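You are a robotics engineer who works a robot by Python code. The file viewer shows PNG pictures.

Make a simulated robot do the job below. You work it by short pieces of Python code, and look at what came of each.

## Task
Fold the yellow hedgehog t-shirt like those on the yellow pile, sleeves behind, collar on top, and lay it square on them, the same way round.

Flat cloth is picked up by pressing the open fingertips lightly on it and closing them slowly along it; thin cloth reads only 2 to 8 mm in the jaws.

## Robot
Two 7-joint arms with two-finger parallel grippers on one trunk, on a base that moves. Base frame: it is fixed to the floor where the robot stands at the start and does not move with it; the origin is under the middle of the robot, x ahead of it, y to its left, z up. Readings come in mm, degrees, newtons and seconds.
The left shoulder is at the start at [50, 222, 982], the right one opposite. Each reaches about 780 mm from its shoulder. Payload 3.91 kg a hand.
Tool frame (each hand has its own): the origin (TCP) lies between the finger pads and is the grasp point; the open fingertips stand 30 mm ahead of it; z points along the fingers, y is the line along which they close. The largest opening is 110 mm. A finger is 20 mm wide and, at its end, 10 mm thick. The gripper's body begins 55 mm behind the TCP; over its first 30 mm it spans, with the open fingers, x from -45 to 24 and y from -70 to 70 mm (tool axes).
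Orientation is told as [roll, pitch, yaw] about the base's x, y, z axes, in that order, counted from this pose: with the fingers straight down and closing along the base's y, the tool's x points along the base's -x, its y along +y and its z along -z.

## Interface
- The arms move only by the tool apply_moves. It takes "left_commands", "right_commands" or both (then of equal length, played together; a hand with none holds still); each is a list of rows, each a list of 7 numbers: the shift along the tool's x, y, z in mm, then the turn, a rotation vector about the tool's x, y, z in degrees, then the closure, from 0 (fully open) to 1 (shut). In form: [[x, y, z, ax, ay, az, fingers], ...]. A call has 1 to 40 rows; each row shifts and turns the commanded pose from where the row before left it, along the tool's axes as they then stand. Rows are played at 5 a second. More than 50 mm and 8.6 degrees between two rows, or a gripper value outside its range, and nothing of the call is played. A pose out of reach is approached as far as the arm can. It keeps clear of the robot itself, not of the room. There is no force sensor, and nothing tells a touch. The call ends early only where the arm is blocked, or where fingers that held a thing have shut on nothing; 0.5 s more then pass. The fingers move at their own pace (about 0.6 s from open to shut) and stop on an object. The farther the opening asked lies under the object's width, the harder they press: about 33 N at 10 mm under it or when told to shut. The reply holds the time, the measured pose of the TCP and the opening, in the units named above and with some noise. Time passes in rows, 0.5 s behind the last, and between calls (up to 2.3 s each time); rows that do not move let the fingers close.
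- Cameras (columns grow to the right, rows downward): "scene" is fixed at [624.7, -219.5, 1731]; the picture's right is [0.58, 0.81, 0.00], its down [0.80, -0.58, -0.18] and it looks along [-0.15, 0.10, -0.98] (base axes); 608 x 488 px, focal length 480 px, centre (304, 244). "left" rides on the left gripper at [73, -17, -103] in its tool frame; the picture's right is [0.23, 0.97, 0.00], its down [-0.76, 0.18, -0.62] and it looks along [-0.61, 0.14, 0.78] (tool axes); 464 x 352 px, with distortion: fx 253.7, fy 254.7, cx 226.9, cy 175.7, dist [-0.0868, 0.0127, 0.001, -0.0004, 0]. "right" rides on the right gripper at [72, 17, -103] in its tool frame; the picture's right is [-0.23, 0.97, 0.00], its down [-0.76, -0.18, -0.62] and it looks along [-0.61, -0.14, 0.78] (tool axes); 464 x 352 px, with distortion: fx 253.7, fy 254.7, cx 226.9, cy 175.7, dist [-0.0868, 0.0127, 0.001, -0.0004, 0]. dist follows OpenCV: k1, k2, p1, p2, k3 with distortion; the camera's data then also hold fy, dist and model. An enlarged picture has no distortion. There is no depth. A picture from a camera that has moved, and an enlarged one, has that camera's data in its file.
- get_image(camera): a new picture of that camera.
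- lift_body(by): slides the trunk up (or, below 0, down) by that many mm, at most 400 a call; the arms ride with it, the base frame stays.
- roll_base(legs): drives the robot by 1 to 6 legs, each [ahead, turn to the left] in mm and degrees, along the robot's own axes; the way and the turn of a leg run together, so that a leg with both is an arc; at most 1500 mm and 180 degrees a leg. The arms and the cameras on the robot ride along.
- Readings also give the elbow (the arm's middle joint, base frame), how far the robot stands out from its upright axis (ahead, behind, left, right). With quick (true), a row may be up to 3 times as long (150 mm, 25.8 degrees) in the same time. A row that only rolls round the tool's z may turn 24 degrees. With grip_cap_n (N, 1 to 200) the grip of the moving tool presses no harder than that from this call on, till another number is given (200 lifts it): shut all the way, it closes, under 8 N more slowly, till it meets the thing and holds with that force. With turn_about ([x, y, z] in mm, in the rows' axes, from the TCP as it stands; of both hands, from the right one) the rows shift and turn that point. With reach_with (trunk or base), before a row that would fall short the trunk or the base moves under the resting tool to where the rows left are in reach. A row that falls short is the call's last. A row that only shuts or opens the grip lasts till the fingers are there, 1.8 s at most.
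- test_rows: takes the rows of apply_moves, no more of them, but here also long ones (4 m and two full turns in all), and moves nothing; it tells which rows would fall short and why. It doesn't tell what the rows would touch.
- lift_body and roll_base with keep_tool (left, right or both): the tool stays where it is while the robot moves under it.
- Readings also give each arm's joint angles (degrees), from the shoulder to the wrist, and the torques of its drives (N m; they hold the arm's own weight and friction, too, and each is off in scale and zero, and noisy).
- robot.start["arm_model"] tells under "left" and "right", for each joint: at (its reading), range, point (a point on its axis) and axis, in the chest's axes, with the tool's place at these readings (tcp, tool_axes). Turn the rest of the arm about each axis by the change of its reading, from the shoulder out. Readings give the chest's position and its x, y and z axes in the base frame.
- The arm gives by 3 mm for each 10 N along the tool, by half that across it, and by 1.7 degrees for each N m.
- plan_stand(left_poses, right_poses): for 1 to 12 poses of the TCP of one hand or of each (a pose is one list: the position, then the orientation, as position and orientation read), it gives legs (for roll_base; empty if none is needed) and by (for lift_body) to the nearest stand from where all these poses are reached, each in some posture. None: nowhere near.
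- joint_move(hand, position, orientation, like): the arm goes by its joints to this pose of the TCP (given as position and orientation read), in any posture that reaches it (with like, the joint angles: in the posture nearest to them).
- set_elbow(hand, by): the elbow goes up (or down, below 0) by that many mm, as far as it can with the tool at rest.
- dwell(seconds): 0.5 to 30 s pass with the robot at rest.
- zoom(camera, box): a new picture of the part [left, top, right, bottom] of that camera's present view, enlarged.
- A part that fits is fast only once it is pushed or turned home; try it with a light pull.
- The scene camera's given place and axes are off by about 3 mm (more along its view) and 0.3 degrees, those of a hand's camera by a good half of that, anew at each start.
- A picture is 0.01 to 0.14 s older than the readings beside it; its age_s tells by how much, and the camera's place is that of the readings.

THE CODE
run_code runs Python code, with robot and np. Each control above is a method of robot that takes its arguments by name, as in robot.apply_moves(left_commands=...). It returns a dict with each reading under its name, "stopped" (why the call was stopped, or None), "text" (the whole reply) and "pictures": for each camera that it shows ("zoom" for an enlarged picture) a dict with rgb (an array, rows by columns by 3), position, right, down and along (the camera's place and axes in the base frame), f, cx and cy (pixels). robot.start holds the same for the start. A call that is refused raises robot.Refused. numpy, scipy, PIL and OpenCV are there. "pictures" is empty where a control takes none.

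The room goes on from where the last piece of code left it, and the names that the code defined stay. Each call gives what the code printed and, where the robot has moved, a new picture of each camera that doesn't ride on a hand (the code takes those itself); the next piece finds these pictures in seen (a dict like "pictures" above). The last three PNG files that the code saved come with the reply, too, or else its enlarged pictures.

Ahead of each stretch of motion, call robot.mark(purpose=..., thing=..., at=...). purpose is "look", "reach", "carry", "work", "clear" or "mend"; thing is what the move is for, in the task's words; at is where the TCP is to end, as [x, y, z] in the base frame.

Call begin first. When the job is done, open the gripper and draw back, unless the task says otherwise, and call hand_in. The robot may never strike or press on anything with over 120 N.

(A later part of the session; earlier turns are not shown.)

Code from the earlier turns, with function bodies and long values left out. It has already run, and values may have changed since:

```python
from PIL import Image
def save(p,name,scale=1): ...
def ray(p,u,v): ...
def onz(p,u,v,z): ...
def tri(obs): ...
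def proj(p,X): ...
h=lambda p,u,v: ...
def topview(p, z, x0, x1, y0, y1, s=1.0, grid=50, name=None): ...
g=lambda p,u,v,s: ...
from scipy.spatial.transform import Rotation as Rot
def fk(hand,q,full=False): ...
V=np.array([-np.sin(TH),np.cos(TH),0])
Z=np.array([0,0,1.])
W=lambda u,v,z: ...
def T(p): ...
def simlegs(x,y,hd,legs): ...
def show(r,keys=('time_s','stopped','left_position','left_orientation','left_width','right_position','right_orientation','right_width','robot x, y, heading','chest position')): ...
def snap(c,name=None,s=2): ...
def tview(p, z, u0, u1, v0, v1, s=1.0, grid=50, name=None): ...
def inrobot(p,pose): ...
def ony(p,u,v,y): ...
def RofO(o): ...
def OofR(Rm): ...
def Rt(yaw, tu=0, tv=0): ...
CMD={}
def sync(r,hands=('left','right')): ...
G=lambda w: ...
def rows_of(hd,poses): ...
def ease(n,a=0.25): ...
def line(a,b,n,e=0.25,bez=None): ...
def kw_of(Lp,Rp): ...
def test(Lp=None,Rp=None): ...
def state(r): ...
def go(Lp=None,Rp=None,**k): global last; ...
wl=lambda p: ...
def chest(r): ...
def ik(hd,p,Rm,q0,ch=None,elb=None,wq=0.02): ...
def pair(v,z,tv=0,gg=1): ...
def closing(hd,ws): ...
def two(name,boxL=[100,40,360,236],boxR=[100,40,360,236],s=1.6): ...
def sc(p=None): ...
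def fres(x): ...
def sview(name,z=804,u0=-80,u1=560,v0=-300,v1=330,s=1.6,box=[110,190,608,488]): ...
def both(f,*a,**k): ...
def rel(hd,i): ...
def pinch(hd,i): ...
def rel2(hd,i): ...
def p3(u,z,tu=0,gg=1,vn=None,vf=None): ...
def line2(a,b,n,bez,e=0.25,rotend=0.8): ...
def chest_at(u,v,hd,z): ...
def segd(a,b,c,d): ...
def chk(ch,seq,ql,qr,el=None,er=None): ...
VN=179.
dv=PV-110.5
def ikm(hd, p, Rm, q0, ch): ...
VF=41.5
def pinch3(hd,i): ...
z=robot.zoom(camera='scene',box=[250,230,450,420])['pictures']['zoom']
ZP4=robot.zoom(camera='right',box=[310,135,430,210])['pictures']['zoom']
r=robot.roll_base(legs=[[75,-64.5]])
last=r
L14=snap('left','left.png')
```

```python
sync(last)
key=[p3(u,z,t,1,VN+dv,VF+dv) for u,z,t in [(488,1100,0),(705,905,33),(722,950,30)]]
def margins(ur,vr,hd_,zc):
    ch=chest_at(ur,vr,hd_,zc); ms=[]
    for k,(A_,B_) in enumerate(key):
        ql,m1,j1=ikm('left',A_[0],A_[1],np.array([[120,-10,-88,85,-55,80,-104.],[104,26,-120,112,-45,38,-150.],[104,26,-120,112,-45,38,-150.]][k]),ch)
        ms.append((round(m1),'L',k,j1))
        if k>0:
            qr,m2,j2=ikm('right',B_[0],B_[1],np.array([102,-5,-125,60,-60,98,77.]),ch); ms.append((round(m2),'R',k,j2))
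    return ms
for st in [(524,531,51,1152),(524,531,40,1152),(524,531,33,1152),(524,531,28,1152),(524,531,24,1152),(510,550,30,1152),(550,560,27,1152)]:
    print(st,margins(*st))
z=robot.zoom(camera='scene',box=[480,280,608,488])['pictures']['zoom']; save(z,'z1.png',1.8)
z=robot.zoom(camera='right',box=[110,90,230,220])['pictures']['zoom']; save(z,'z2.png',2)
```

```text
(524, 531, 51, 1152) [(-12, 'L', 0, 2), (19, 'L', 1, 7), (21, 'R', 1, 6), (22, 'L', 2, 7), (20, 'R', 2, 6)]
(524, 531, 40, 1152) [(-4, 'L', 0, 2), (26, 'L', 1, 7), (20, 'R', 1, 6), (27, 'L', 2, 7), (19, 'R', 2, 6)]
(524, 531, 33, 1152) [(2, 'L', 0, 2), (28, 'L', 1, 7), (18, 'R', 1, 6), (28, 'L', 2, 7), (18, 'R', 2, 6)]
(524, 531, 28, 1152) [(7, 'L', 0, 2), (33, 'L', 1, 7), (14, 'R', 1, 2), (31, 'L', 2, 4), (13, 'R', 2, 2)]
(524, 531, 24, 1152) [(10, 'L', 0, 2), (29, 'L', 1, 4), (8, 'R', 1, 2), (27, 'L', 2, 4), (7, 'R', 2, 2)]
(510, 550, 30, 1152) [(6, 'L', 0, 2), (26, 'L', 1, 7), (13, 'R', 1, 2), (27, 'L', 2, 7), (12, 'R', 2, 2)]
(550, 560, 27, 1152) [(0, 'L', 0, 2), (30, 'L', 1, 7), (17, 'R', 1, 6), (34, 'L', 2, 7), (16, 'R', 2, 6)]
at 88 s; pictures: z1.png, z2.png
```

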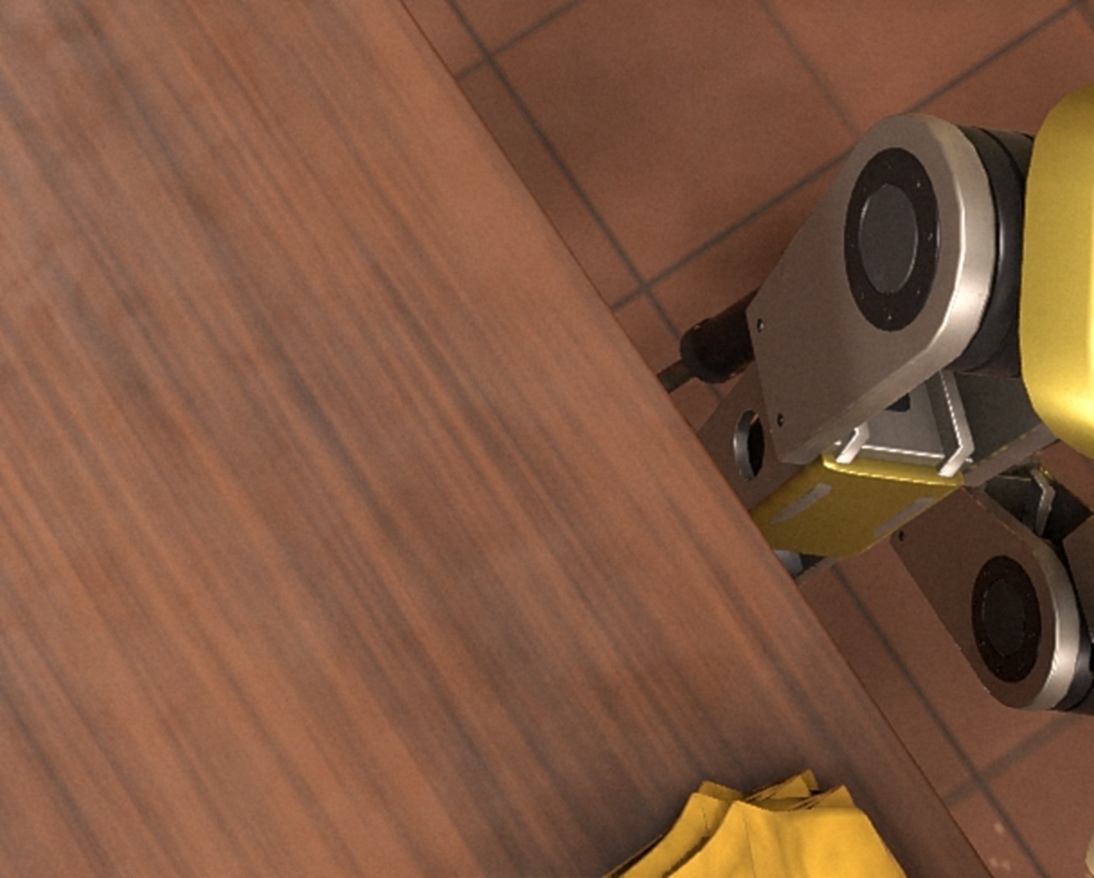

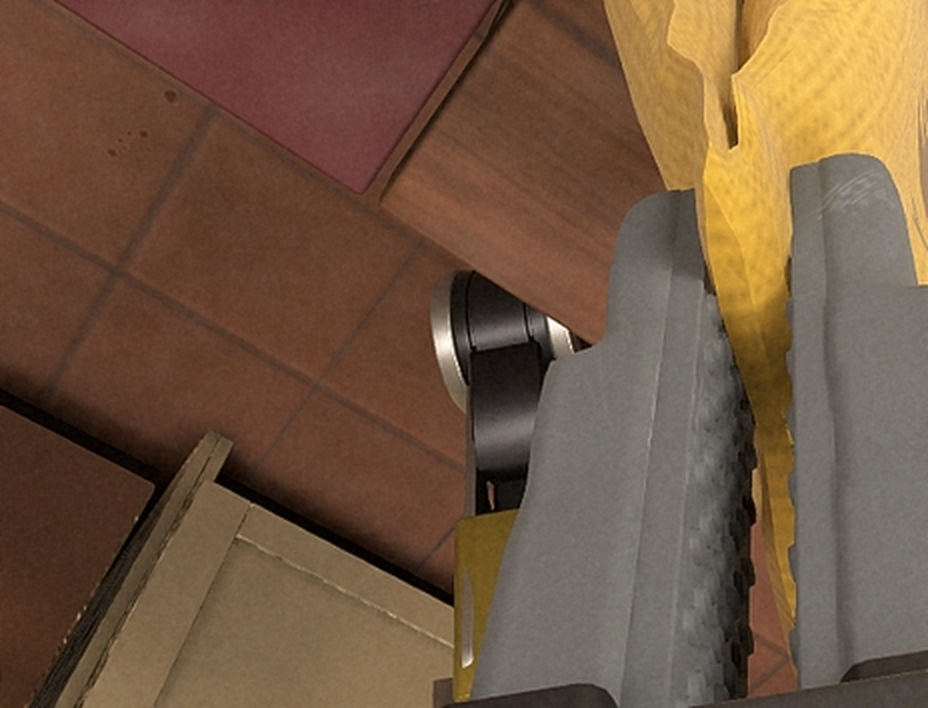

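```python
robot.mark(purpose='carry',thing='yellow hedgehog t-shirt',at=wl(W(488,VN+dv,1100)))
r=robot.roll_base(legs=[[-20,-23.5]]); last=r; print(r['text'],r['stopped'])
print(T(r['chest position']),T(r['left_position']),T(r['right_position']))
sync(last)
L15=snap('left','left.png'); R15=snap('right','right.png')
```

```text
time_s: 89.9
left_position: [1086.4, -133.5, 1124.4]
left_orientation: [0.0, -0.1, -65.0]
left_width: 7.0
left_joint angles: [119.6, -11.7, -93.2, 68.4, -59.8, 92.3, -99.1]
left_joint torques: [13.99, 3.02, 4.38, -1.76, 0.25, -0.02, -0.09]
left_elbow: [1314.0, 42.0, 1293.0]
right_position: [1143.2, -257.3, 1124.6]
right_orientation: [-0.1, 0.2, 115.0]
right_width: 6.8
right_joint angles: [112.3, 26.5, -94.1, 74.8, -72.3, 100.5, 48.2]
right_joint torques: [13.75, -1.01, 5.31, -1.46, 0.02, 0.1, -0.01]
right_elbow: [878.0, -157.0, 1255.0]
trunk travel left (down, up): [-394.0, 89.0]
robot x, y, heading: [1064.0, 258.7, -65.9]
stands out: [600.0, 290.0, 290.0, 400.0]
chest position: [1062.4, 258.8, 1151.8]
chest axes: [[0.4059, -0.9139, -0.0003], [0.9139, 0.4059, -0.0004], [0.0005, -0.0001, 1.0]] None
[ 511.64411285  546.06415537 1151.8       ] [ 562.27093407  156.30497976 1124.4       ] [ 627.35969409   36.65493455 1124.6       ]
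at 91 s; pictures: scene, left.png, right.png
```

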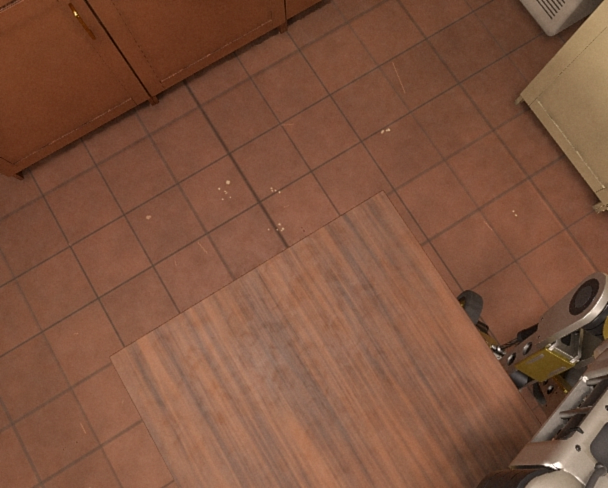

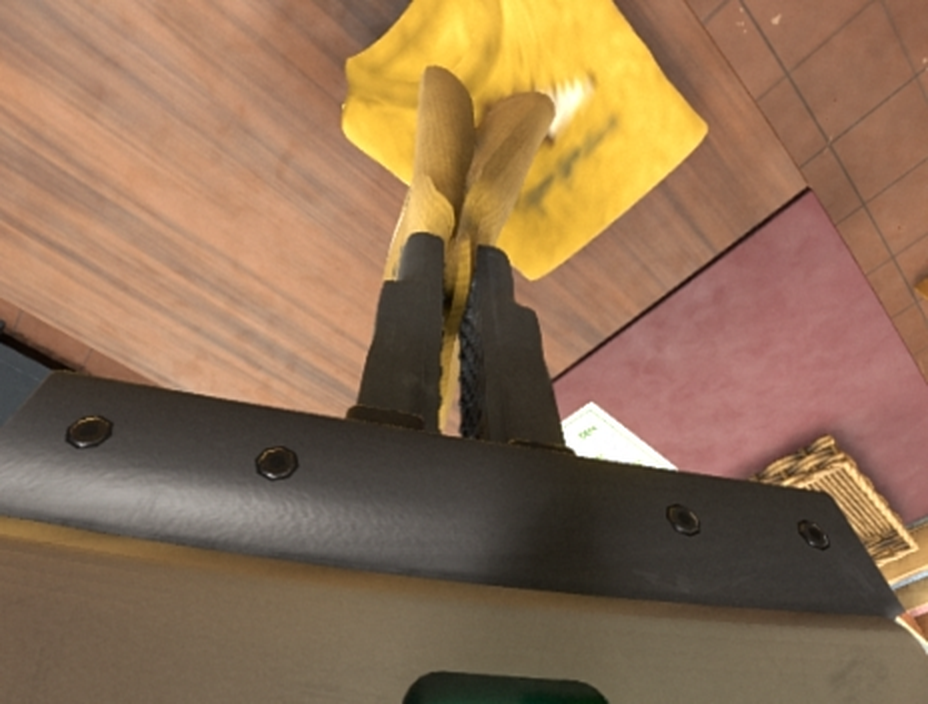

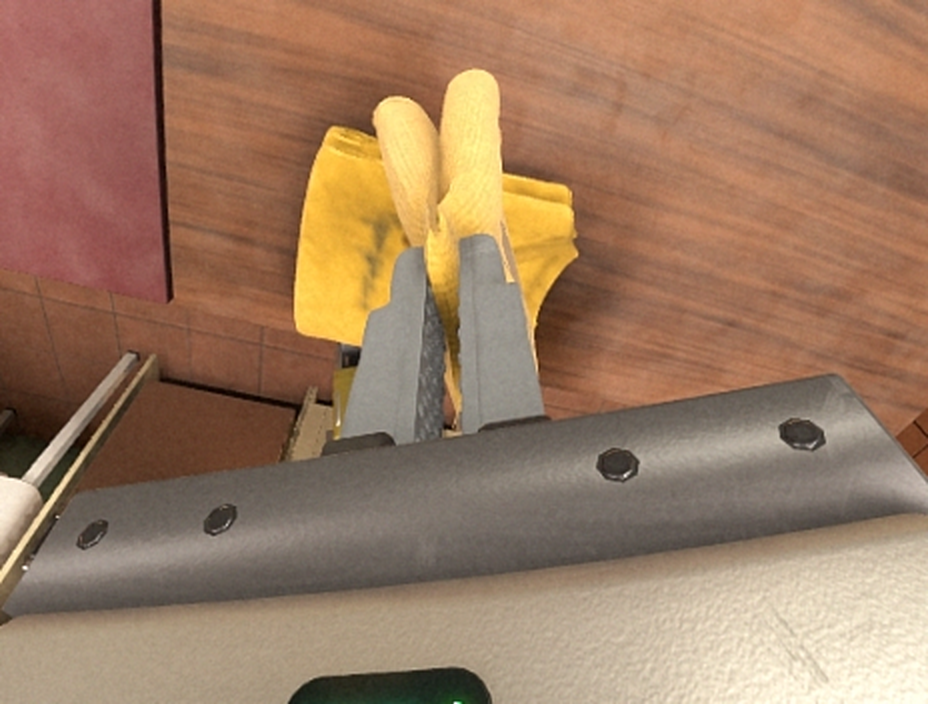

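```python
ZL5=robot.zoom(camera='left',box=[160,0,370,150])['pictures']['zoom']; ZR5=robot.zoom(camera='right',box=[135,25,305,190])['pictures']['zoom']
a=tview(ZL5,860,470,760,50,300,3,grid=20); b=tview(ZR5,860,470,760,50,300,3,grid=20)
Image.fromarray(np.hstack([a,b])).save('t1.png')
a=tview(L14,860,470,760,50,300,3,grid=20); b=tview(ZP4,860,470,760,50,300,3,grid=20)
Image.fromarray(np.hstack([a,b])).save('t2.png')
```

```text
at 92 s; pictures: t1.png, t2.png
```

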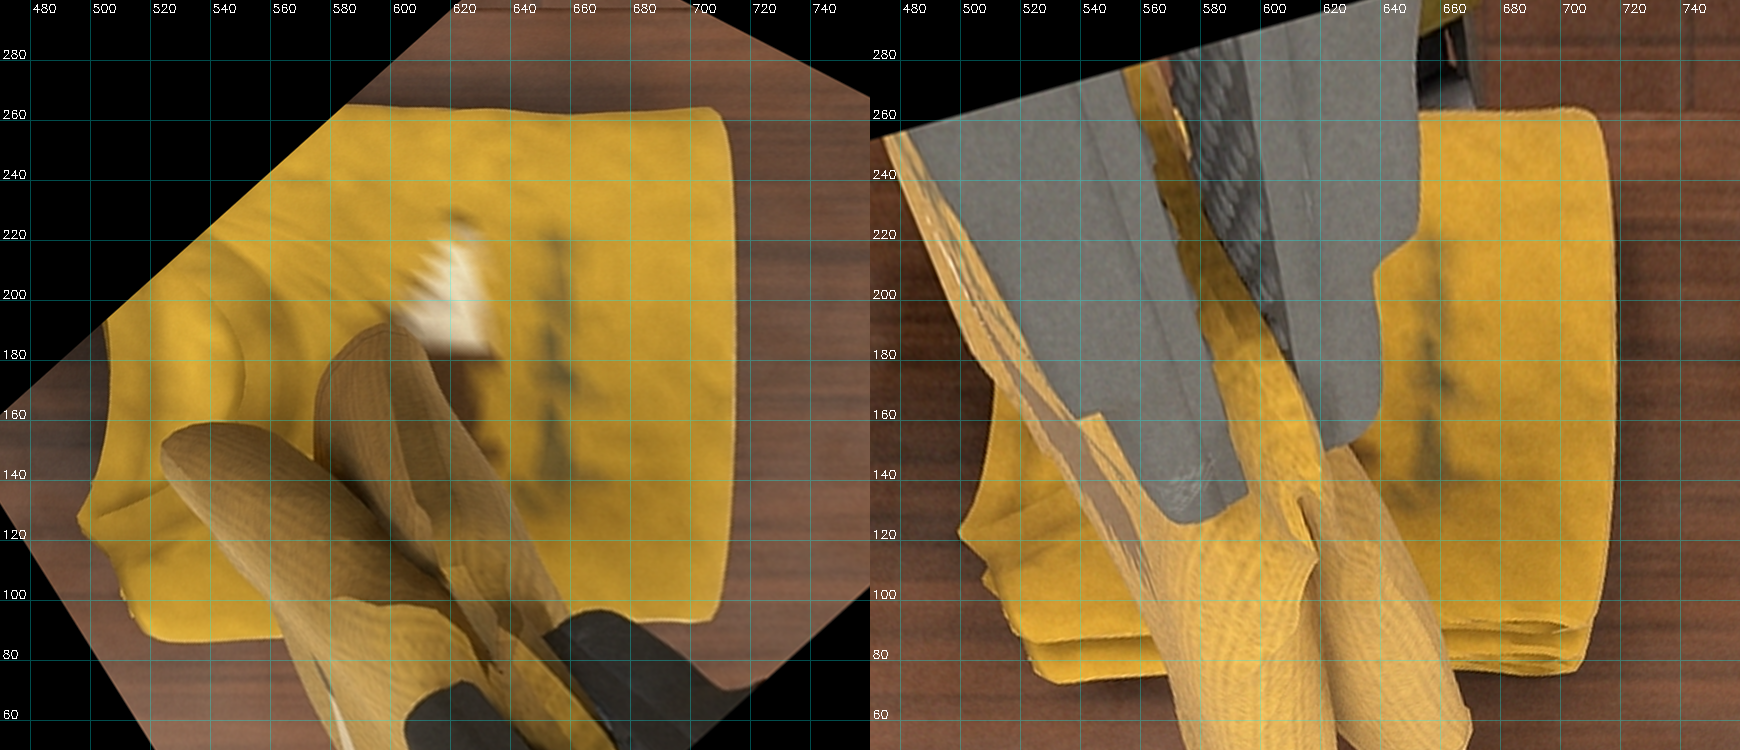

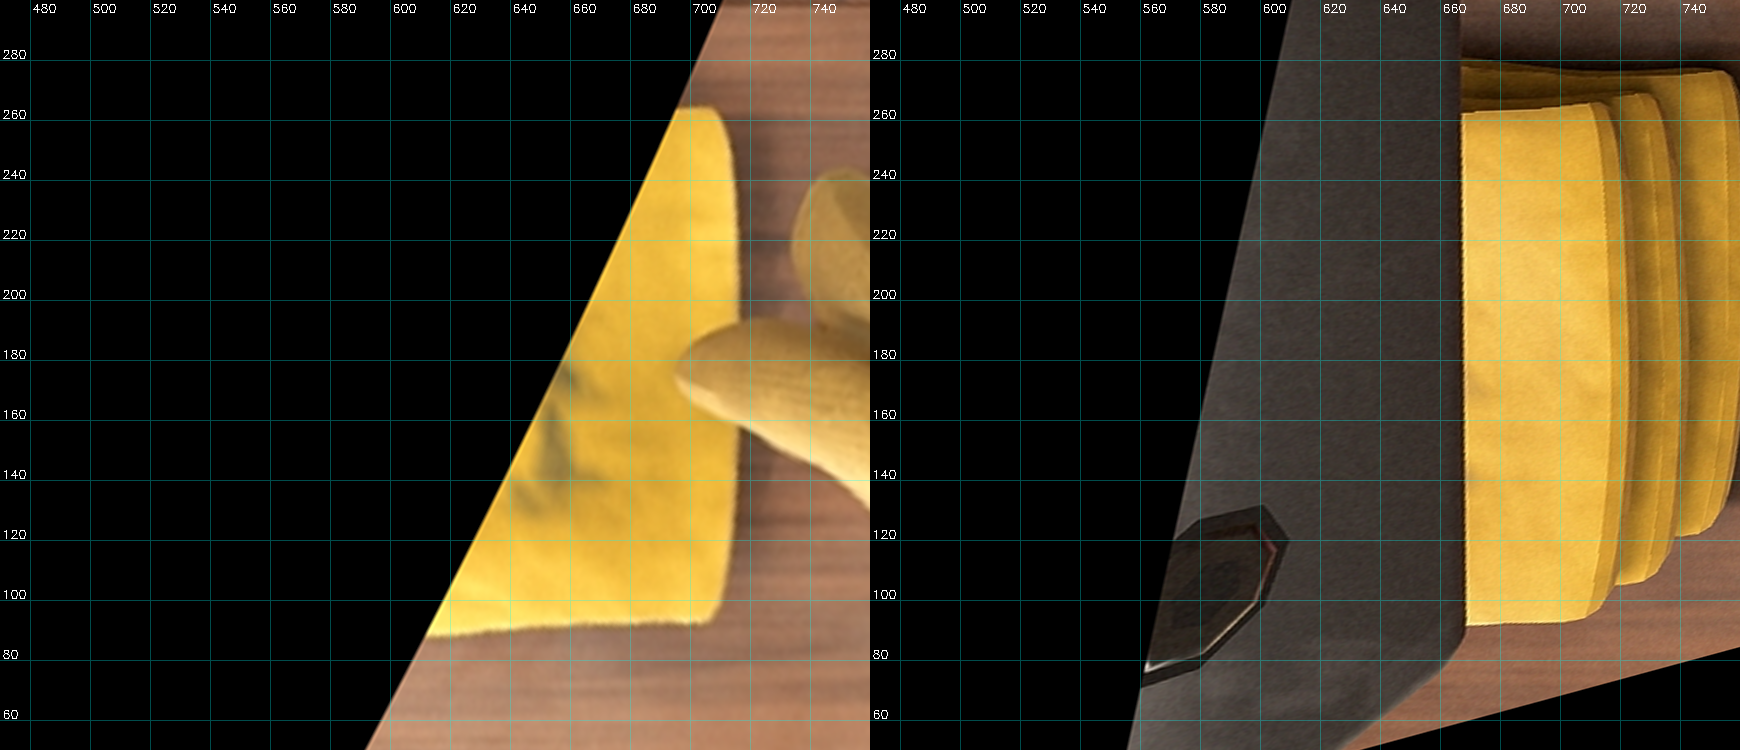

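```python
HS=68.2
def pp(u,v,z,psi,tau,gg=1.):
    Q=Rot.from_euler('z',psi,degrees=True).as_matrix(); c=W(u,v,z)
    return (c+Q@V*HS,Q@Rt(0,tau),gg),(c-Q@V*HS,Q@Rt(180,tau),gg)
pl_,pr_=T(CMD['left'][0]),T(CMD['right'][0]); c0=(pl_+pr_)/2; d=pl_-pr_; psi0=np.degrees(np.arctan2(-d[0],d[1])); print(c0,psi0,np.linalg.norm(d))
def bez(pts,n,e=0.25):
    pts=np.array(pts,float); out=[]
    for s in ease(n,e):
        q=pts.copy()
        while len(q)>1: q=(1-s)*q[:-1]+s*q[1:]
        out.append(q[0])
    return out
def LR(path,gg=1.):
    ps=[pp(*x[:5],gg if len(x)<6 else x[5]) for x in path]; return [p[0] for p in ps],[p[1] for p in ps]
PVc=177.3
path1=bez([[*c0,psi0,0],[500,160,1130,8,10],[450,PVc,1140,0,20],[455,PVc,1052,0,20]],14,0.3)
path2=bez([[455,PVc,1052,0,20],[560,PVc,1000,0,28],[630,PVc,925,0,38],[702,PVc,902,0,40]],18,0.25)
path3=bez([[702,PVc,902,0,40],[735,PVc,935,0,40]],4)
print(np.round(path1))
test(*LR(path1)); print(robot.test_rows(**kw_of(*LR(path1+path2+path3)))['text'])
```

```text
[ 594.81531408   96.47995716 1124.5       ] 28.545871262043907 136.20836978688203
[[5.910e+02 9.900e+01 1.125e+03 2.800e+01 0.000e+00]
 [5.810e+02 1.050e+02 1.125e+03 2.600e+01 1.000e+00]
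 [5.650e+02 1.160e+02 1.126e+03 2.200e+01 3.000e+00]
 [5.450e+02 1.280e+02 1.127e+03 1.800e+01 6.000e+00]
 [5.230e+02 1.420e+02 1.128e+03 1.300e+01 9.000e+00]
 [5.040e+02 1.520e+02 1.127e+03 1.000e+01 1.100e+01]
 [4.870e+02 1.610e+02 1.123e+03 7.000e+00 1.400e+01]
 [4.750e+02 1.670e+02 1.117e+03 4.000e+00 1.600e+01]
 [4.650e+02 1.720e+02 1.107e+03 2.000e+00 1.800e+01]
 [4.580e+02 1.750e+02 1.093e+03 1.000e+00 1.900e+01]
 [4.550e+02 1.770e+02 1.077e+03 0.000e+00 2.000e+01]
 [4.550e+02 1.770e+02 1.064e+03 0.000e+00 2.000e+01]
 [4.550e+02 1.770e+02 1.055e+03 0.000e+00 2.000e+01]
 [4.550e+02 1.770e+02 1.052e+03 0.000e+00 2.000e+01]]
left_commands 14 max step 22.3 5.3
right_commands 14 max step 29.6 5.3
every row is in reach
right hand would fall short: row 35, 36 (row 35: joint 2, 6 at its end (1 is at the shoulder); short by 16.0 mm and 0.0 degrees; no clear posture reaches the last pose from here; with reach_with the robot looks for a place from which the rows are in reach)
at 92 s; pictures: scene
```

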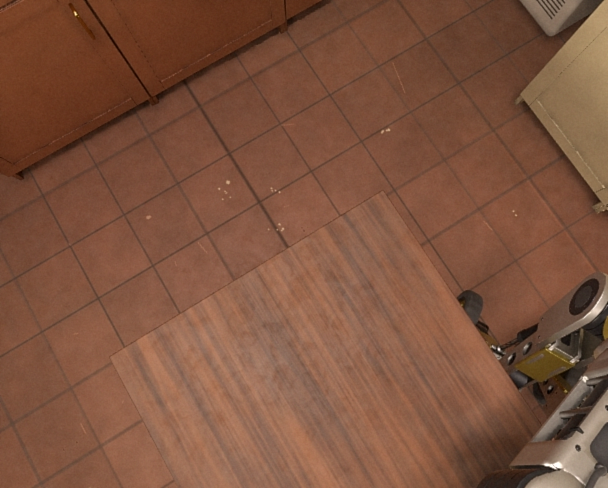

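```python
robot.mark(purpose='carry',thing='yellow hedgehog t-shirt onto the yellow pile',at=wl(pp(707,PVc,902,0,40)[0][0]))
r=go(*LR(path1))
L16=snap('left'); R16=snap('right'); two('z1.png',[60,0,400,236],[60,0,400,236],1.8);
z=robot.zoom(camera='scene',box=[400,340,608,488])['pictures']['zoom']; save(z,'z2.png',1.5)
```

```text
t 95.1 stopped None chest [ 511.1  546.1 1152.7]
  left [ 454.   245.9 1052.3] cmd [ 455.   245.5 1052. ] rot err [ 0.1 -0.2  0.2] w 7.0 q [107.7, -10.3, -88.5, 95.0, -68.1, 67.6, -103.6] tau [12.62, 1.0, 5.14, -0.94, 0.25, -0.35, -0.05] elbow [ 795.  328. 1241.]
  right [ 454.   109.1 1051.5] cmd [ 455.   109.1 1052. ] rot err [ 0.1 -0.2  0.2] w 6.6 q [125.3, 48.4, -117.4, 114.7, -70.1, 101.0, 86.6] tau [9.43, -3.62, 5.08, -1.78, 0.05, 0.44, -0.09] elbow [ 234.  143. 1267.]
{"left joints allow a turn about the tool's z of": [70.0, -250.0], "right joints allow a turn about the tool's z of": [90.0, -260.0]}
at 95 s; pictures: scene, z1.png, z2.png
```

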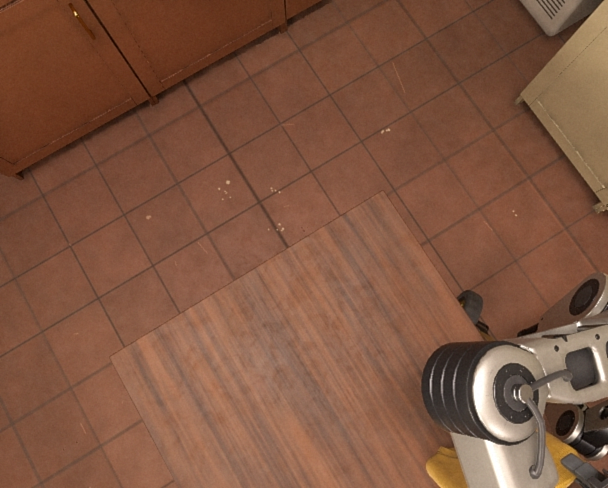

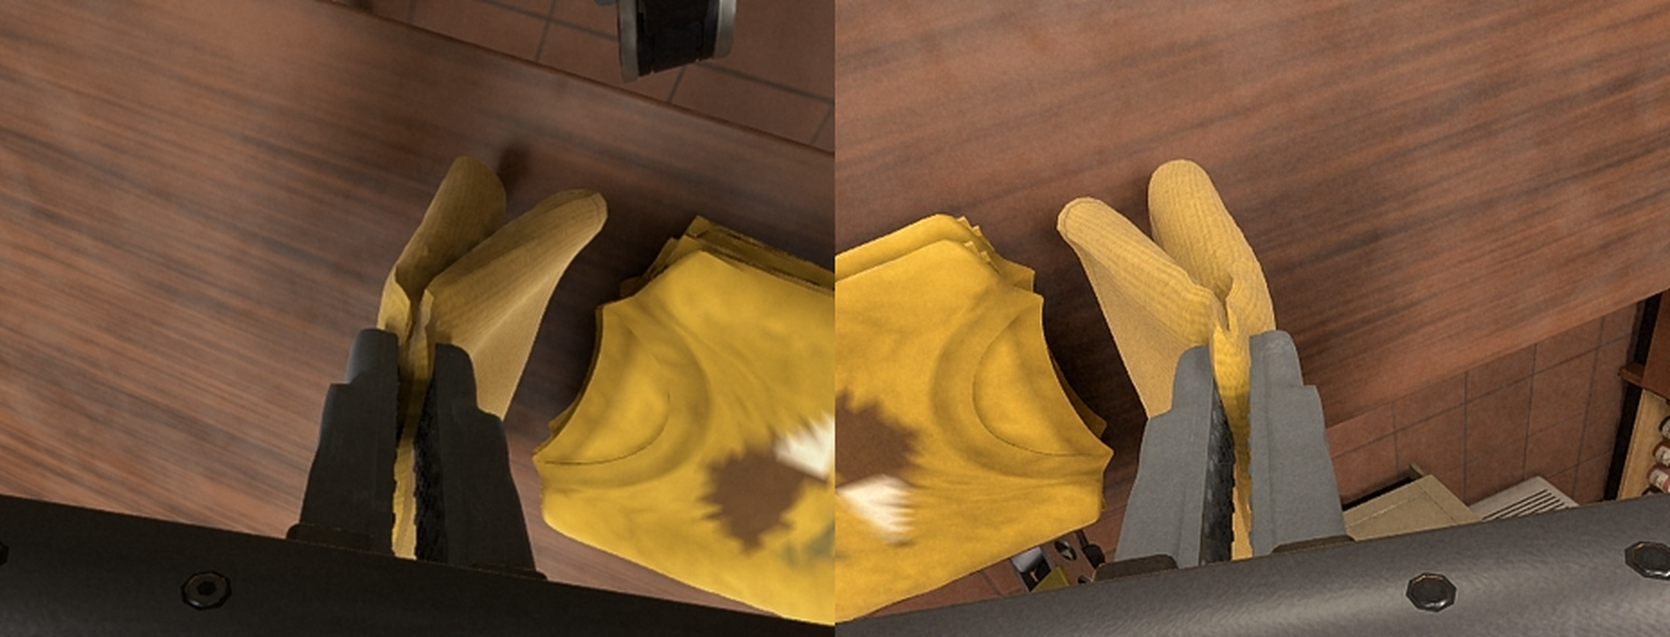

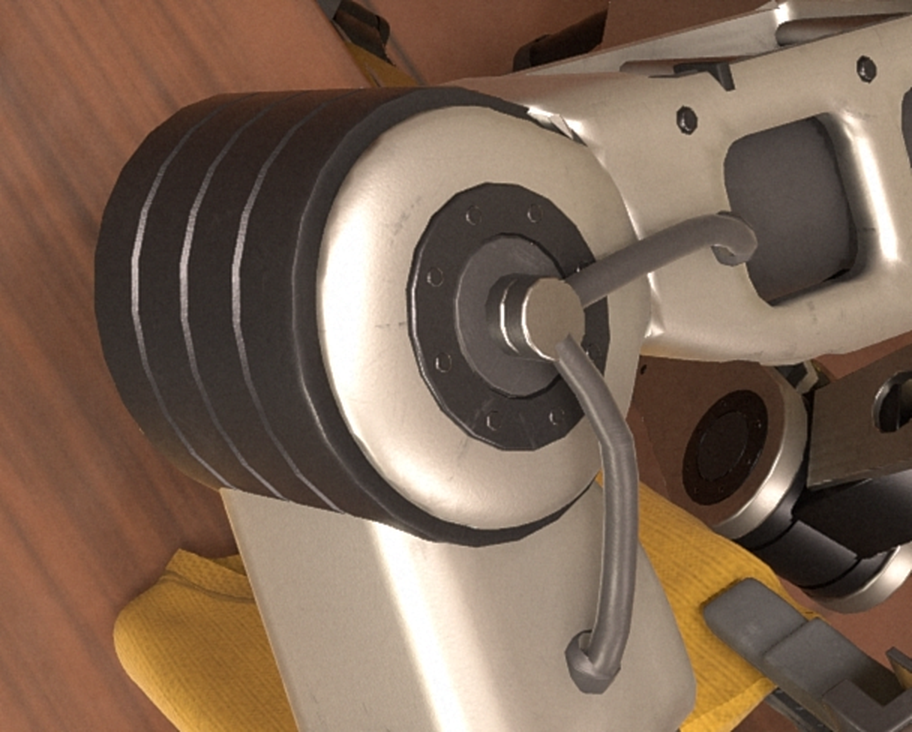

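```python
path2=bez([[455,PVc,1052,0,20],[555,PVc,1035,0,27],[625,PVc,930,0,38],[697,PVc,905,0,40]],19,0.25)
test(*LR(path2))
r=go(*LR(path2))
L17=snap('left'); R17=snap('right'); zl,zr=two('z1.png',[0,0,400,236],[64,0,464,236],1.8);
a=tview(L17,875,440,760,50,300,2.7,grid=20); b=tview(R17,875,440,760,50,300,2.7,grid=20)
Image.fromarray(np.hstack([a,b])).save('t1.png')
z=robot.zoom(camera='scene',box=[470,420,590,488])['pictures']['zoom']; save(z,'z2.png',1.5)
```

```text
left_commands 19 max step 21.3 1.7
right_commands 19 max step 21.3 1.7
every row is in reach
t 99.5 stopped None chest [ 511.   546.2 1151.6]
  left [696.4 245.7 905.7] cmd [697.  245.5 905. ] rot err [0.1 0.1 0. ] w 7.0 q [78.4, 38.1, -95.0, 106.1, -67.2, 57.3, -151.5] tau [14.94, -1.14, 4.88, 3.08, 0.68, -0.21, 0.05] elbow [ 992.  471. 1100.]
  right [696.1 108.7 905. ] cmd [697.  109.1 905. ] rot err [-0.  -0.3  0.2] w 6.6 q [89.6, -16.2, -124.0, 36.2, -71.7, 109.0, 75.2] tau [14.11, -0.35, 2.63, -1.57, -0.14, 0.6, -0.08] elbow [ 556.  195. 1138.]
{"left joints allow a turn about the tool's z of": [20.0, -360.0], "right joints allow a turn about the tool's z of": [100.0, -240.0]}
at 100 s; pictures: scene, z1.png, t1.png, z2.png
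```

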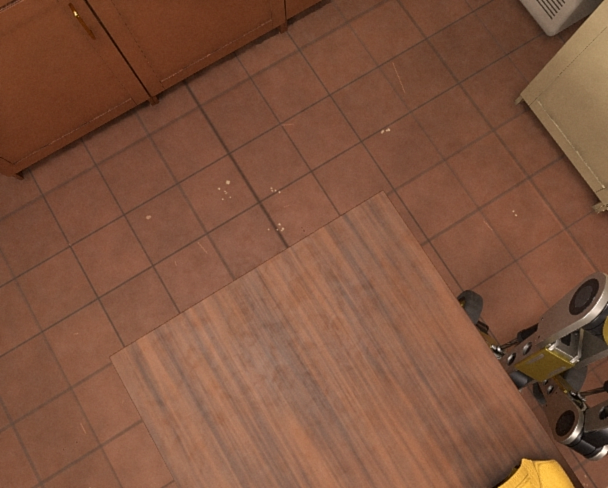

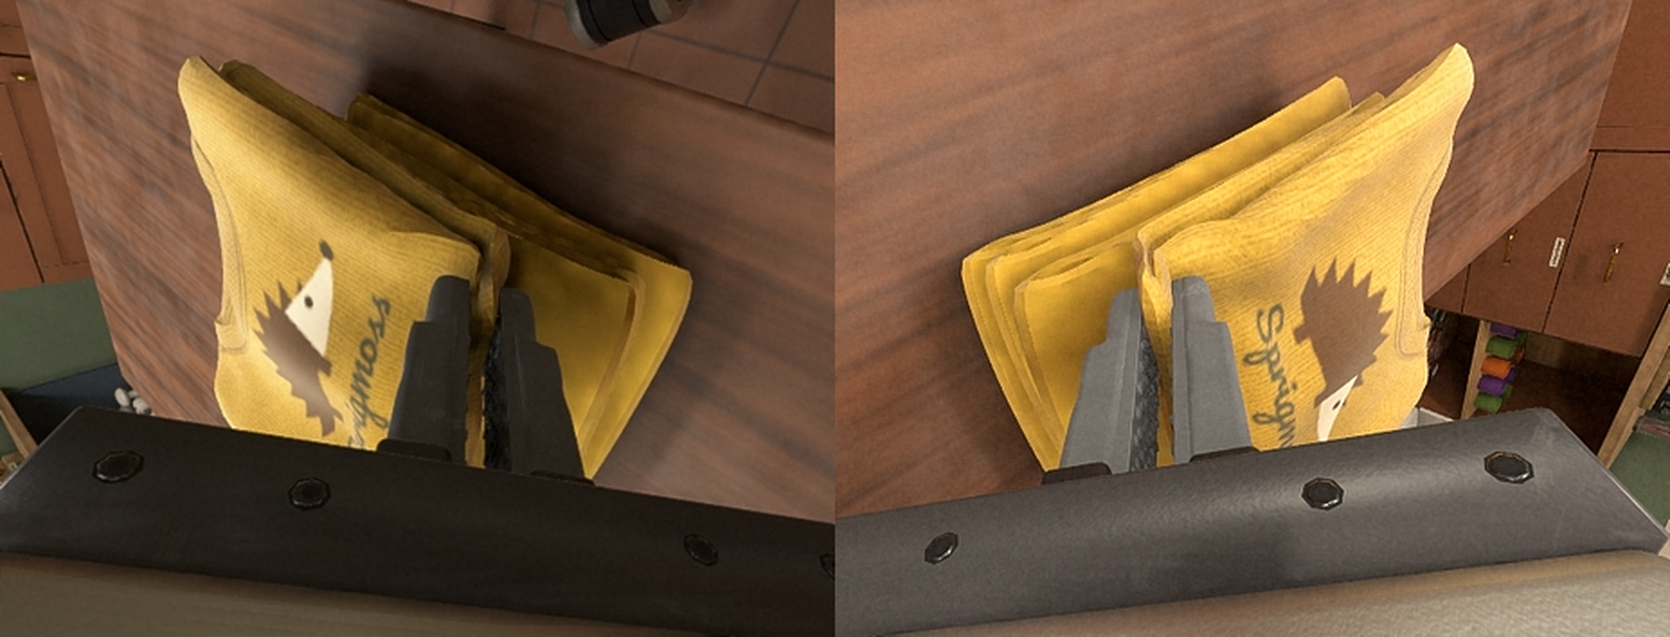

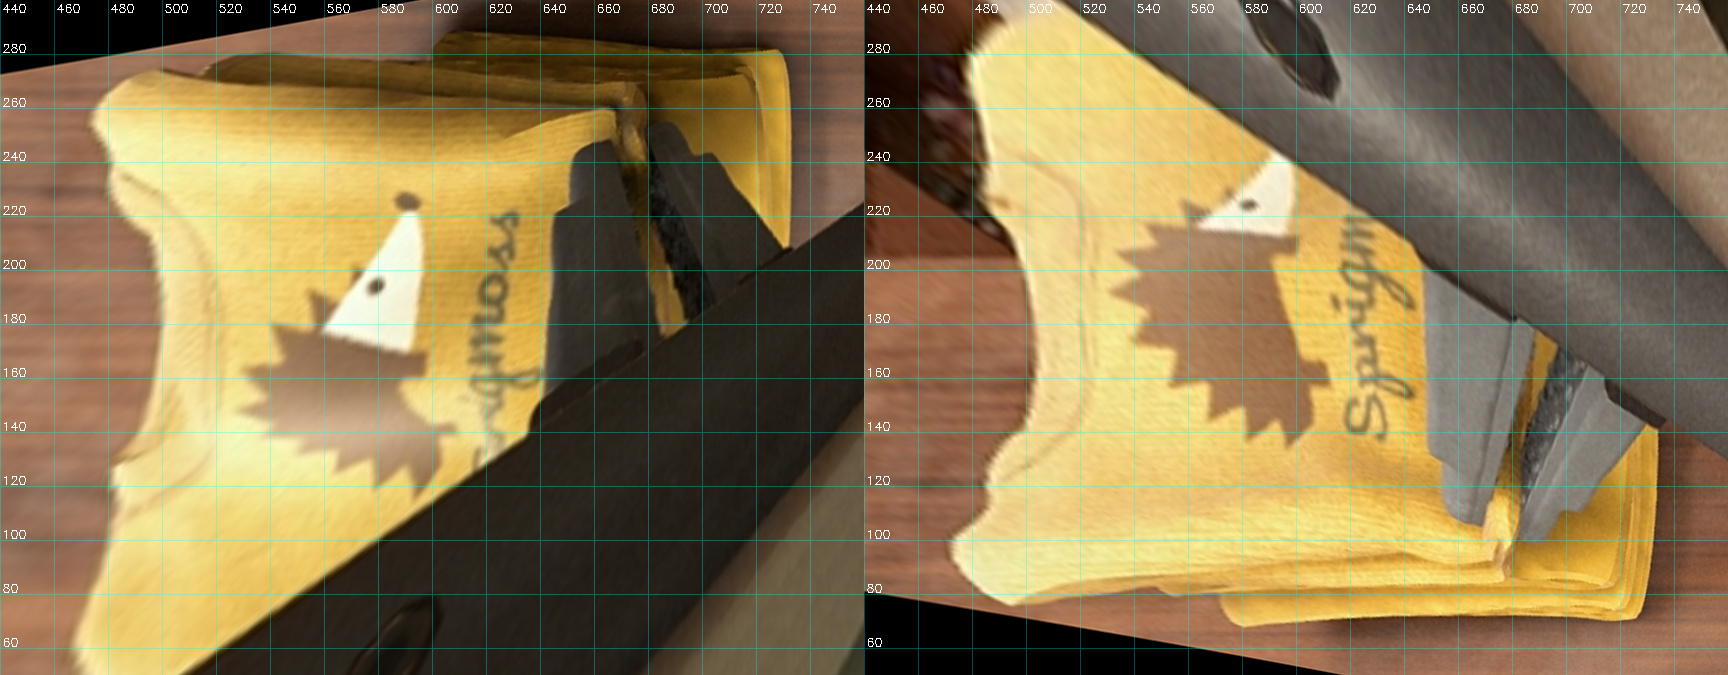

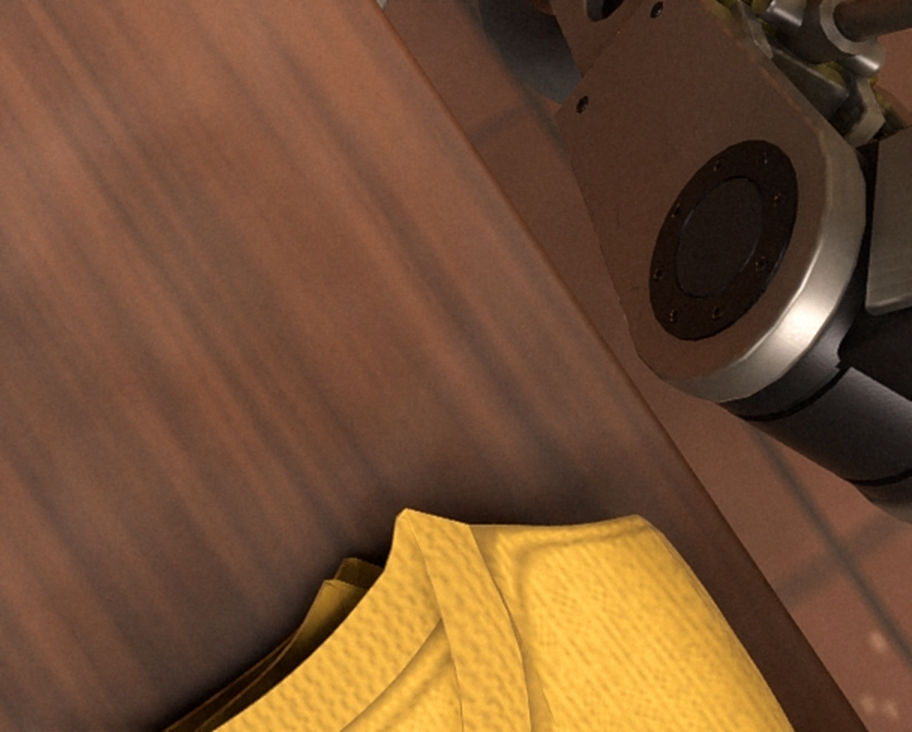

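```python
zs=sc(z)
for zz in (860,870,880,890): print(zz,T(onz(*g(zs,405,509,1.5),zz)).round(1),T(onz(*g(zs,640,515,1.5),zz)).round(1))
print('pile mid tip',T(onz(*g(zs,327,581,1.5),831.5)).round(1),'low',T(onz(*g(zs,345,559,1.5),809)).round(1))
A=robot.zoom(camera='left',box=[70,10,250,236])['pictures']['zoom']; B=robot.zoom(camera='right',box=[230,10,410,236])['pictures']['zoom']
save(A,'z1.png',2.4); save(B,'z2.png',2.4); print(A['rgb'].shape)
```

```text
860 [480.2 232.2 860. ] [508.8 276.  860. ]
870 [475.8 229.9 870. ] [504.1 273.1 870. ]
880 [471.5 227.5 880. ] [499.5 270.2 880. ]
890 [467.1 225.2 890. ] [494.8 267.4 890. ]
pile mid tip [495.6 214.5 831.5] low [503.8 225.6 809. ]
(354, 464, 3)
at 100 s; pictures: z1.png, z2.png
```

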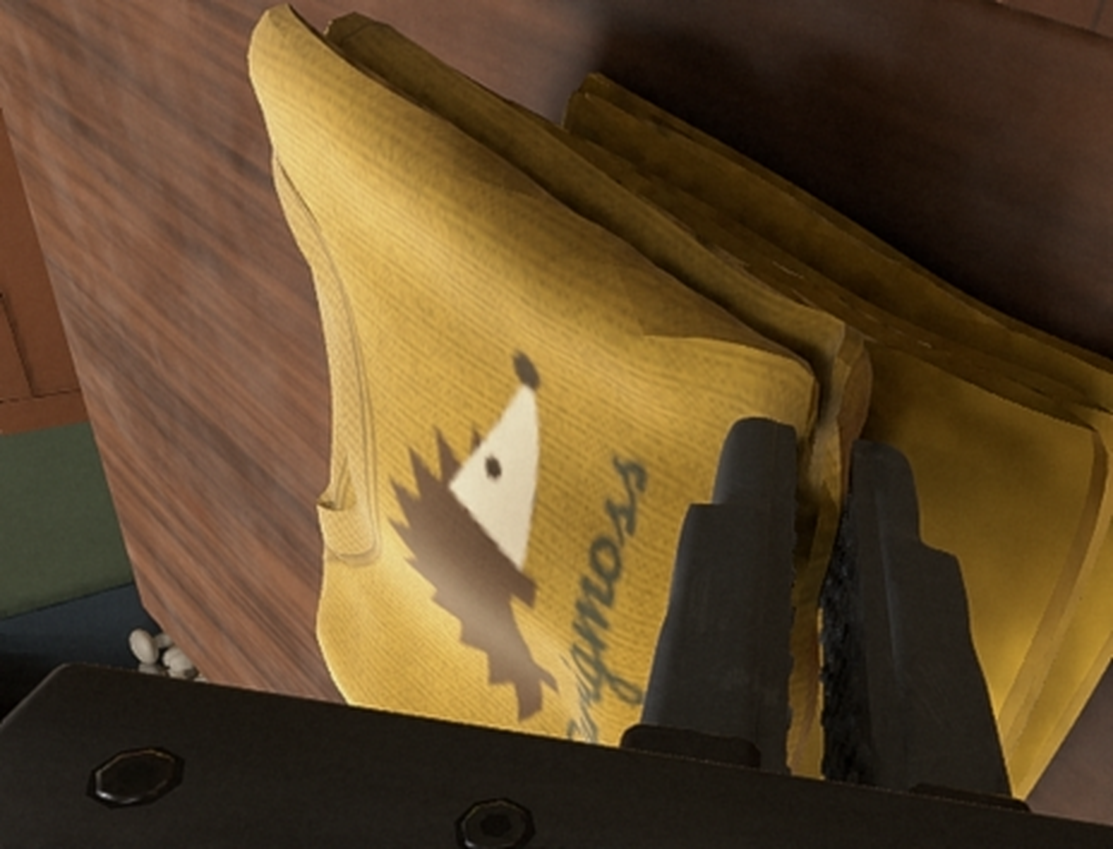

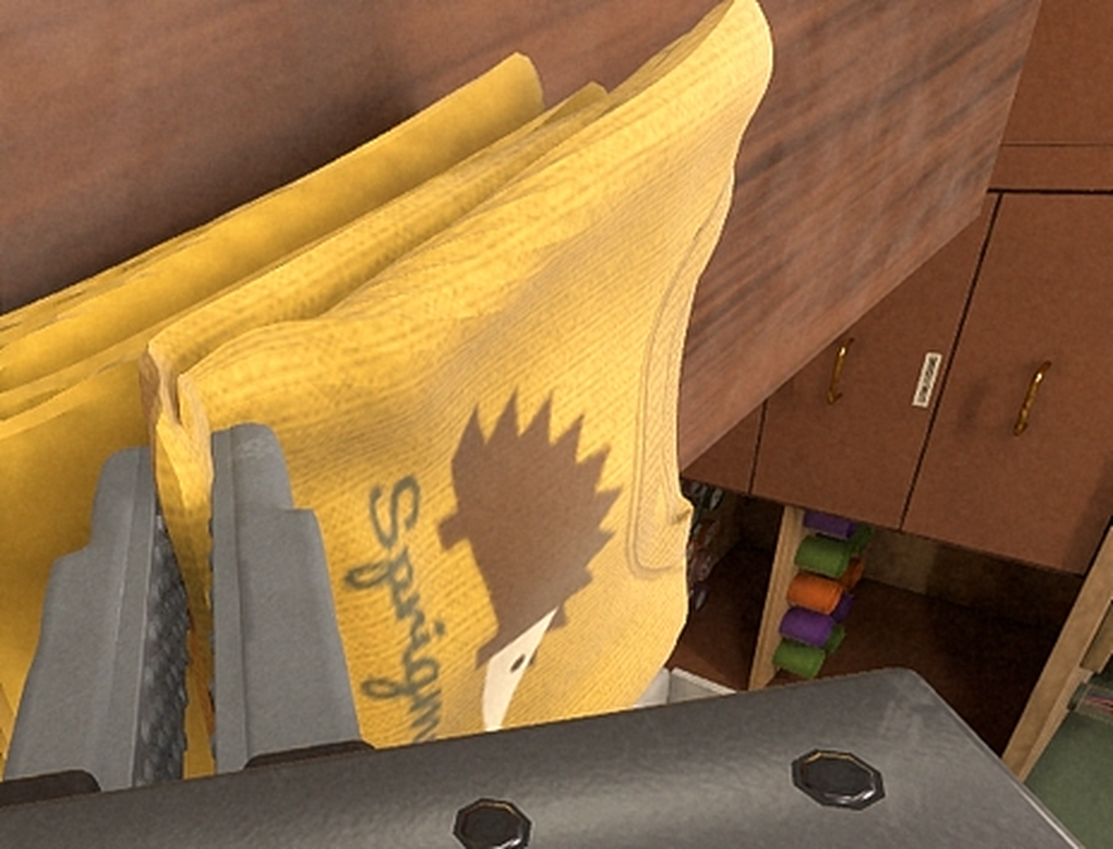

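```python
for nm,a,b in [('eye',(493,467),(517,663)),('face top',(450,488),(557,608)),('face bottom',(522,572),(487,663)),('foot far',(553,685),(441,532)),('spike',(393,485),(613,535)),('g loop',(628,700),(352,577))]:
    x,e=tri([g(A,*a,2.4),g(B,*b,2.4)]); print(nm,T(x).round(1),e)
x,e=tri([g(zs,405,509,1.5),g(B,672,527,2.4)]); print('collar tip?',T(x).round(1),e)
x,e=tri([g(zs,405,509,1.5),g(B,690,505,2.4)]); print('collar tip?',T(x).round(1),e)
x,e=tri([g(zs,640,515,1.5),g(A,275,6,2.4)]); print('shoulder',T(x).round(1),e)
for zz in (850,860,870,880,890):
    P_=onz(*g(zs,405,509,1.5),zz); print(zz,(proj(A,P_)*2.4).round(),(proj(B,P_)*2.4).round())
```

```text
eye [597.1 206.8 886.5] [0.7, 0.7]
face top [584.3 195.1 889.5] [0.4, 0.4]
face bottom [615.4 190.8 891.3] [0.9, 0.9]
foot far [618.4 153.1 882.6] [1.0, 1.0]
spike [562.2 184.3 891.2] [0.5, 0.5]
g loop [637.4 157.2 873.4] [1.8, 1.8]
collar tip? [479.7 234.1 865.9] [3.6, 3.6]
collar tip? [475.9 229.9 870. ] [0.1, 0.1]
shoulder [500.1 272.5 878. ] [1.7, 1.7]
850 [[369. 168.]] [[621. 512.]]
860 [[327. 172.]] [[654. 508.]]
870 [[283. 176.]] [[689. 504.]]
880 [[238. 180.]] [[726. 500.]]
890 [[192. 184.]] [[764. 496.]]
at 100 s; pictures: none, as the robot has not moved
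```

```python
path3=bez([[697,PVc,905,0,40],[711.3,PVc,902.5,0,35]],4,0.3)
path4=[[712,PVc,903.2,0,35,G(28)]]+[[*x,G(30)] for x in bez([[712,PVc,903.2,0,35],[733,PVc,922,0,30],[738,PVc,945,0,24],[735,PVc,985,0,15]],9,0.35)]
print(robot.test_rows(**kw_of(*LR(path3+path4)))['text'])
r=go(*LR(path3))
zl,zr=two('z1.png',[0,0,400,236],[64,0,464,236],1.8);
z=robot.zoom(camera='scene',box=[470,420,590,488])['pictures']['zoom']; save(z,'z2.png',1.5)
```

```text
every row is in reach
t 101.0 stopped None chest [ 511.1  546.2 1151.6]
  left [710.8 245.7 902.5] cmd [711.3 245.5 902.5] rot err [0.  0.3 0.1] w 7.0 q [80.6, 38.5, -96.4, 106.5, -70.5, 59.1, -149.3] tau [14.17, -0.34, 5.18, 2.57, 0.66, -0.2, -0.02] elbow [ 993.  471. 1109.]
  right [710.1 109.  902.5] cmd [711.3 109.1 902.5] rot err [ 0.  0. -0.] w 6.8 q [89.9, -16.1, -122.4, 36.0, -71.5, 105.6, 75.7] tau [14.51, -0.3, 3.06, -1.49, -0.04, 0.44, -0.05] elbow [ 556.  195. 1140.]
{"left joints allow a turn about the tool's z of": [20.0, -360.0], "right joints allow a turn about the tool's z of": [100.0, -240.0]}
at 101 s; pictures: scene, z1.png, z2.png
```

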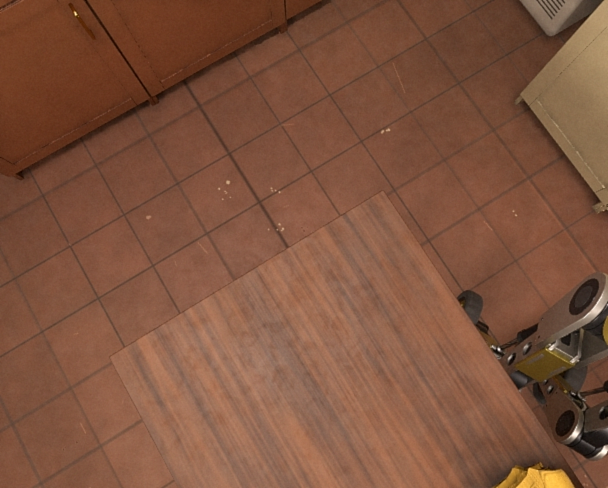

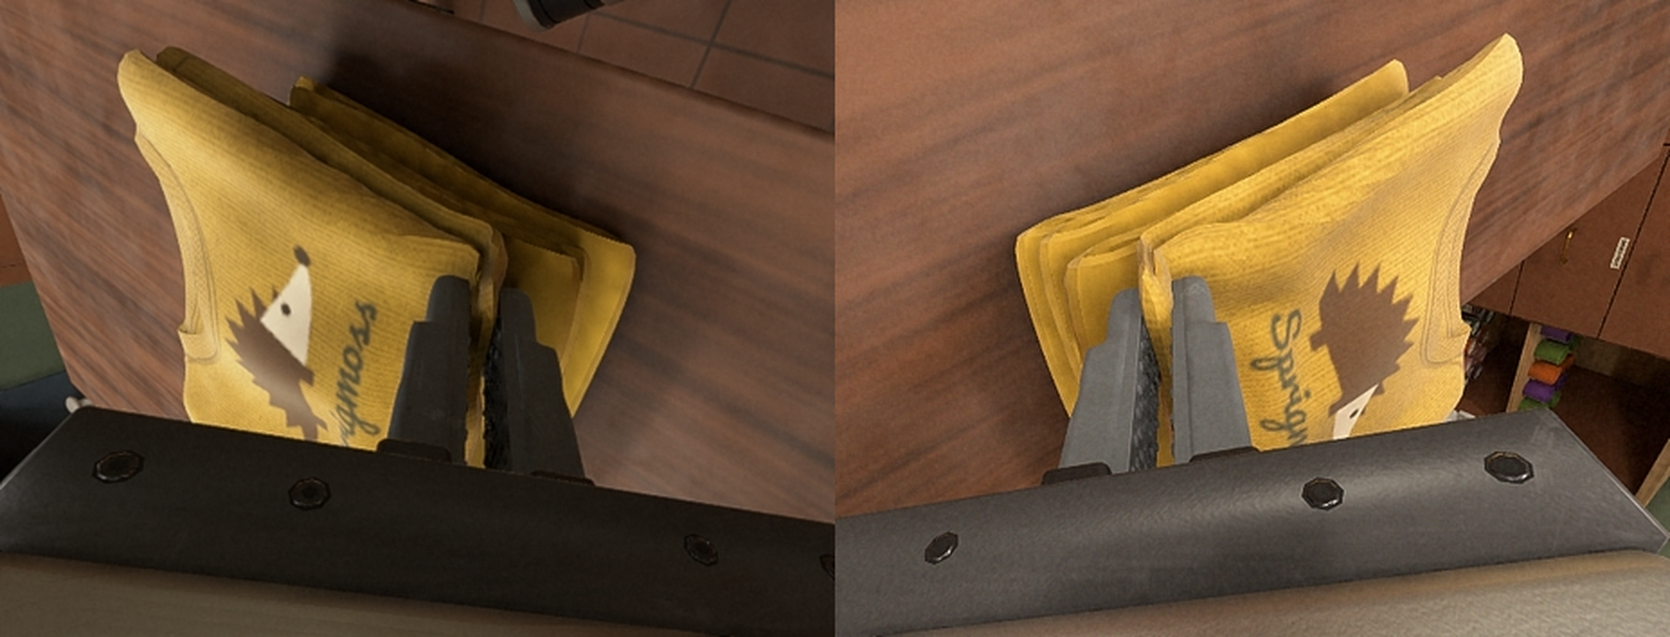

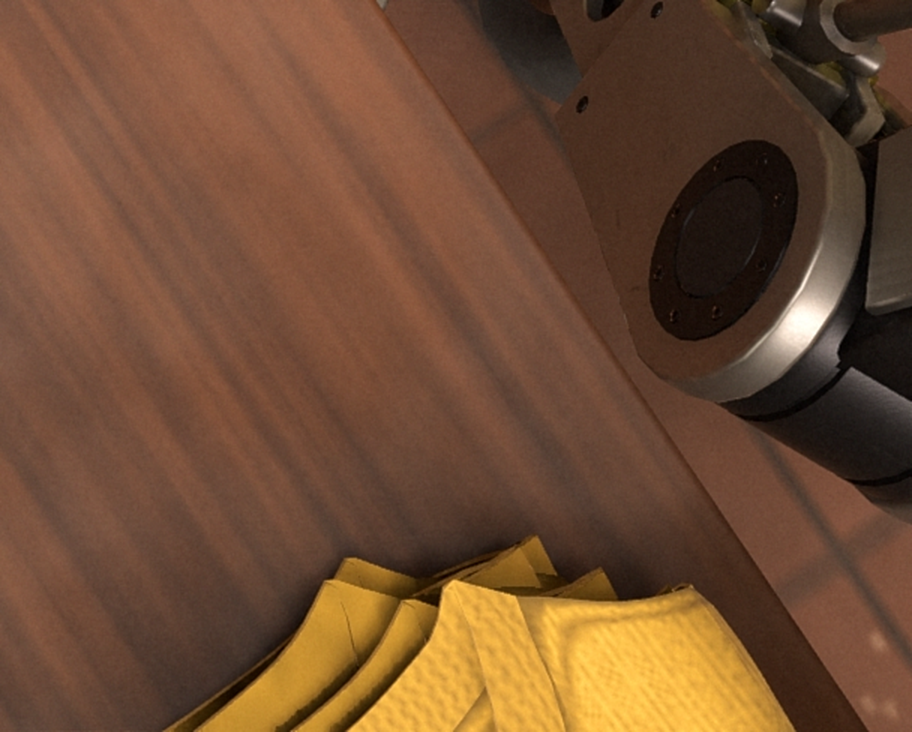

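```python
robot.mark(purpose='clear',thing='yellow hedgehog t-shirt on the yellow pile',at=wl(pp(735,PVc,985,0,15)[0][0]))
r=go(*LR(path4))
L18=snap('left'); R18=snap('right'); zl,zr=two('z1.png',[0,0,400,236],[64,0,464,236],1.8);
a=tview(L18,876,460,760,50,300,2.9,grid=20); b=tview(R18,876,460,760,50,300,2.9,grid=20)
Image.fromarray(np.hstack([a,b])).save('t1.png')
```

```text
t 103.4 stopped None chest [ 511.   546.1 1153.4]
  left [734.6 245.8 985.3] cmd [735.  245.5 985. ] rot err [0.  0.2 0.2] w 29.9 q [98.3, 34.7, -96.7, 111.2, -73.9, 74.5, -133.6] tau [15.58, -0.48, 5.06, 0.92, 0.44, -0.1, 0.09] elbow [ 985.  453. 1188.]
  right [734.5 108.7 985.9] cmd [735.  109.1 985. ] rot err [-0.  -0.4  0.2] w 29.7 q [103.7, -2.7, -111.6, 58.4, -68.0, 93.7, 83.9] tau [14.04, 0.91, 4.46, -1.8, 0.09, 0.32, -0.14] elbow [ 502.  157. 1216.]
{"left joints allow a turn about the tool's z of": [40.0, -340.0], "right joints allow a turn about the tool's z of": [90.0, -250.0]}
at 103 s; pictures: scene, z1.png, t1.png
```

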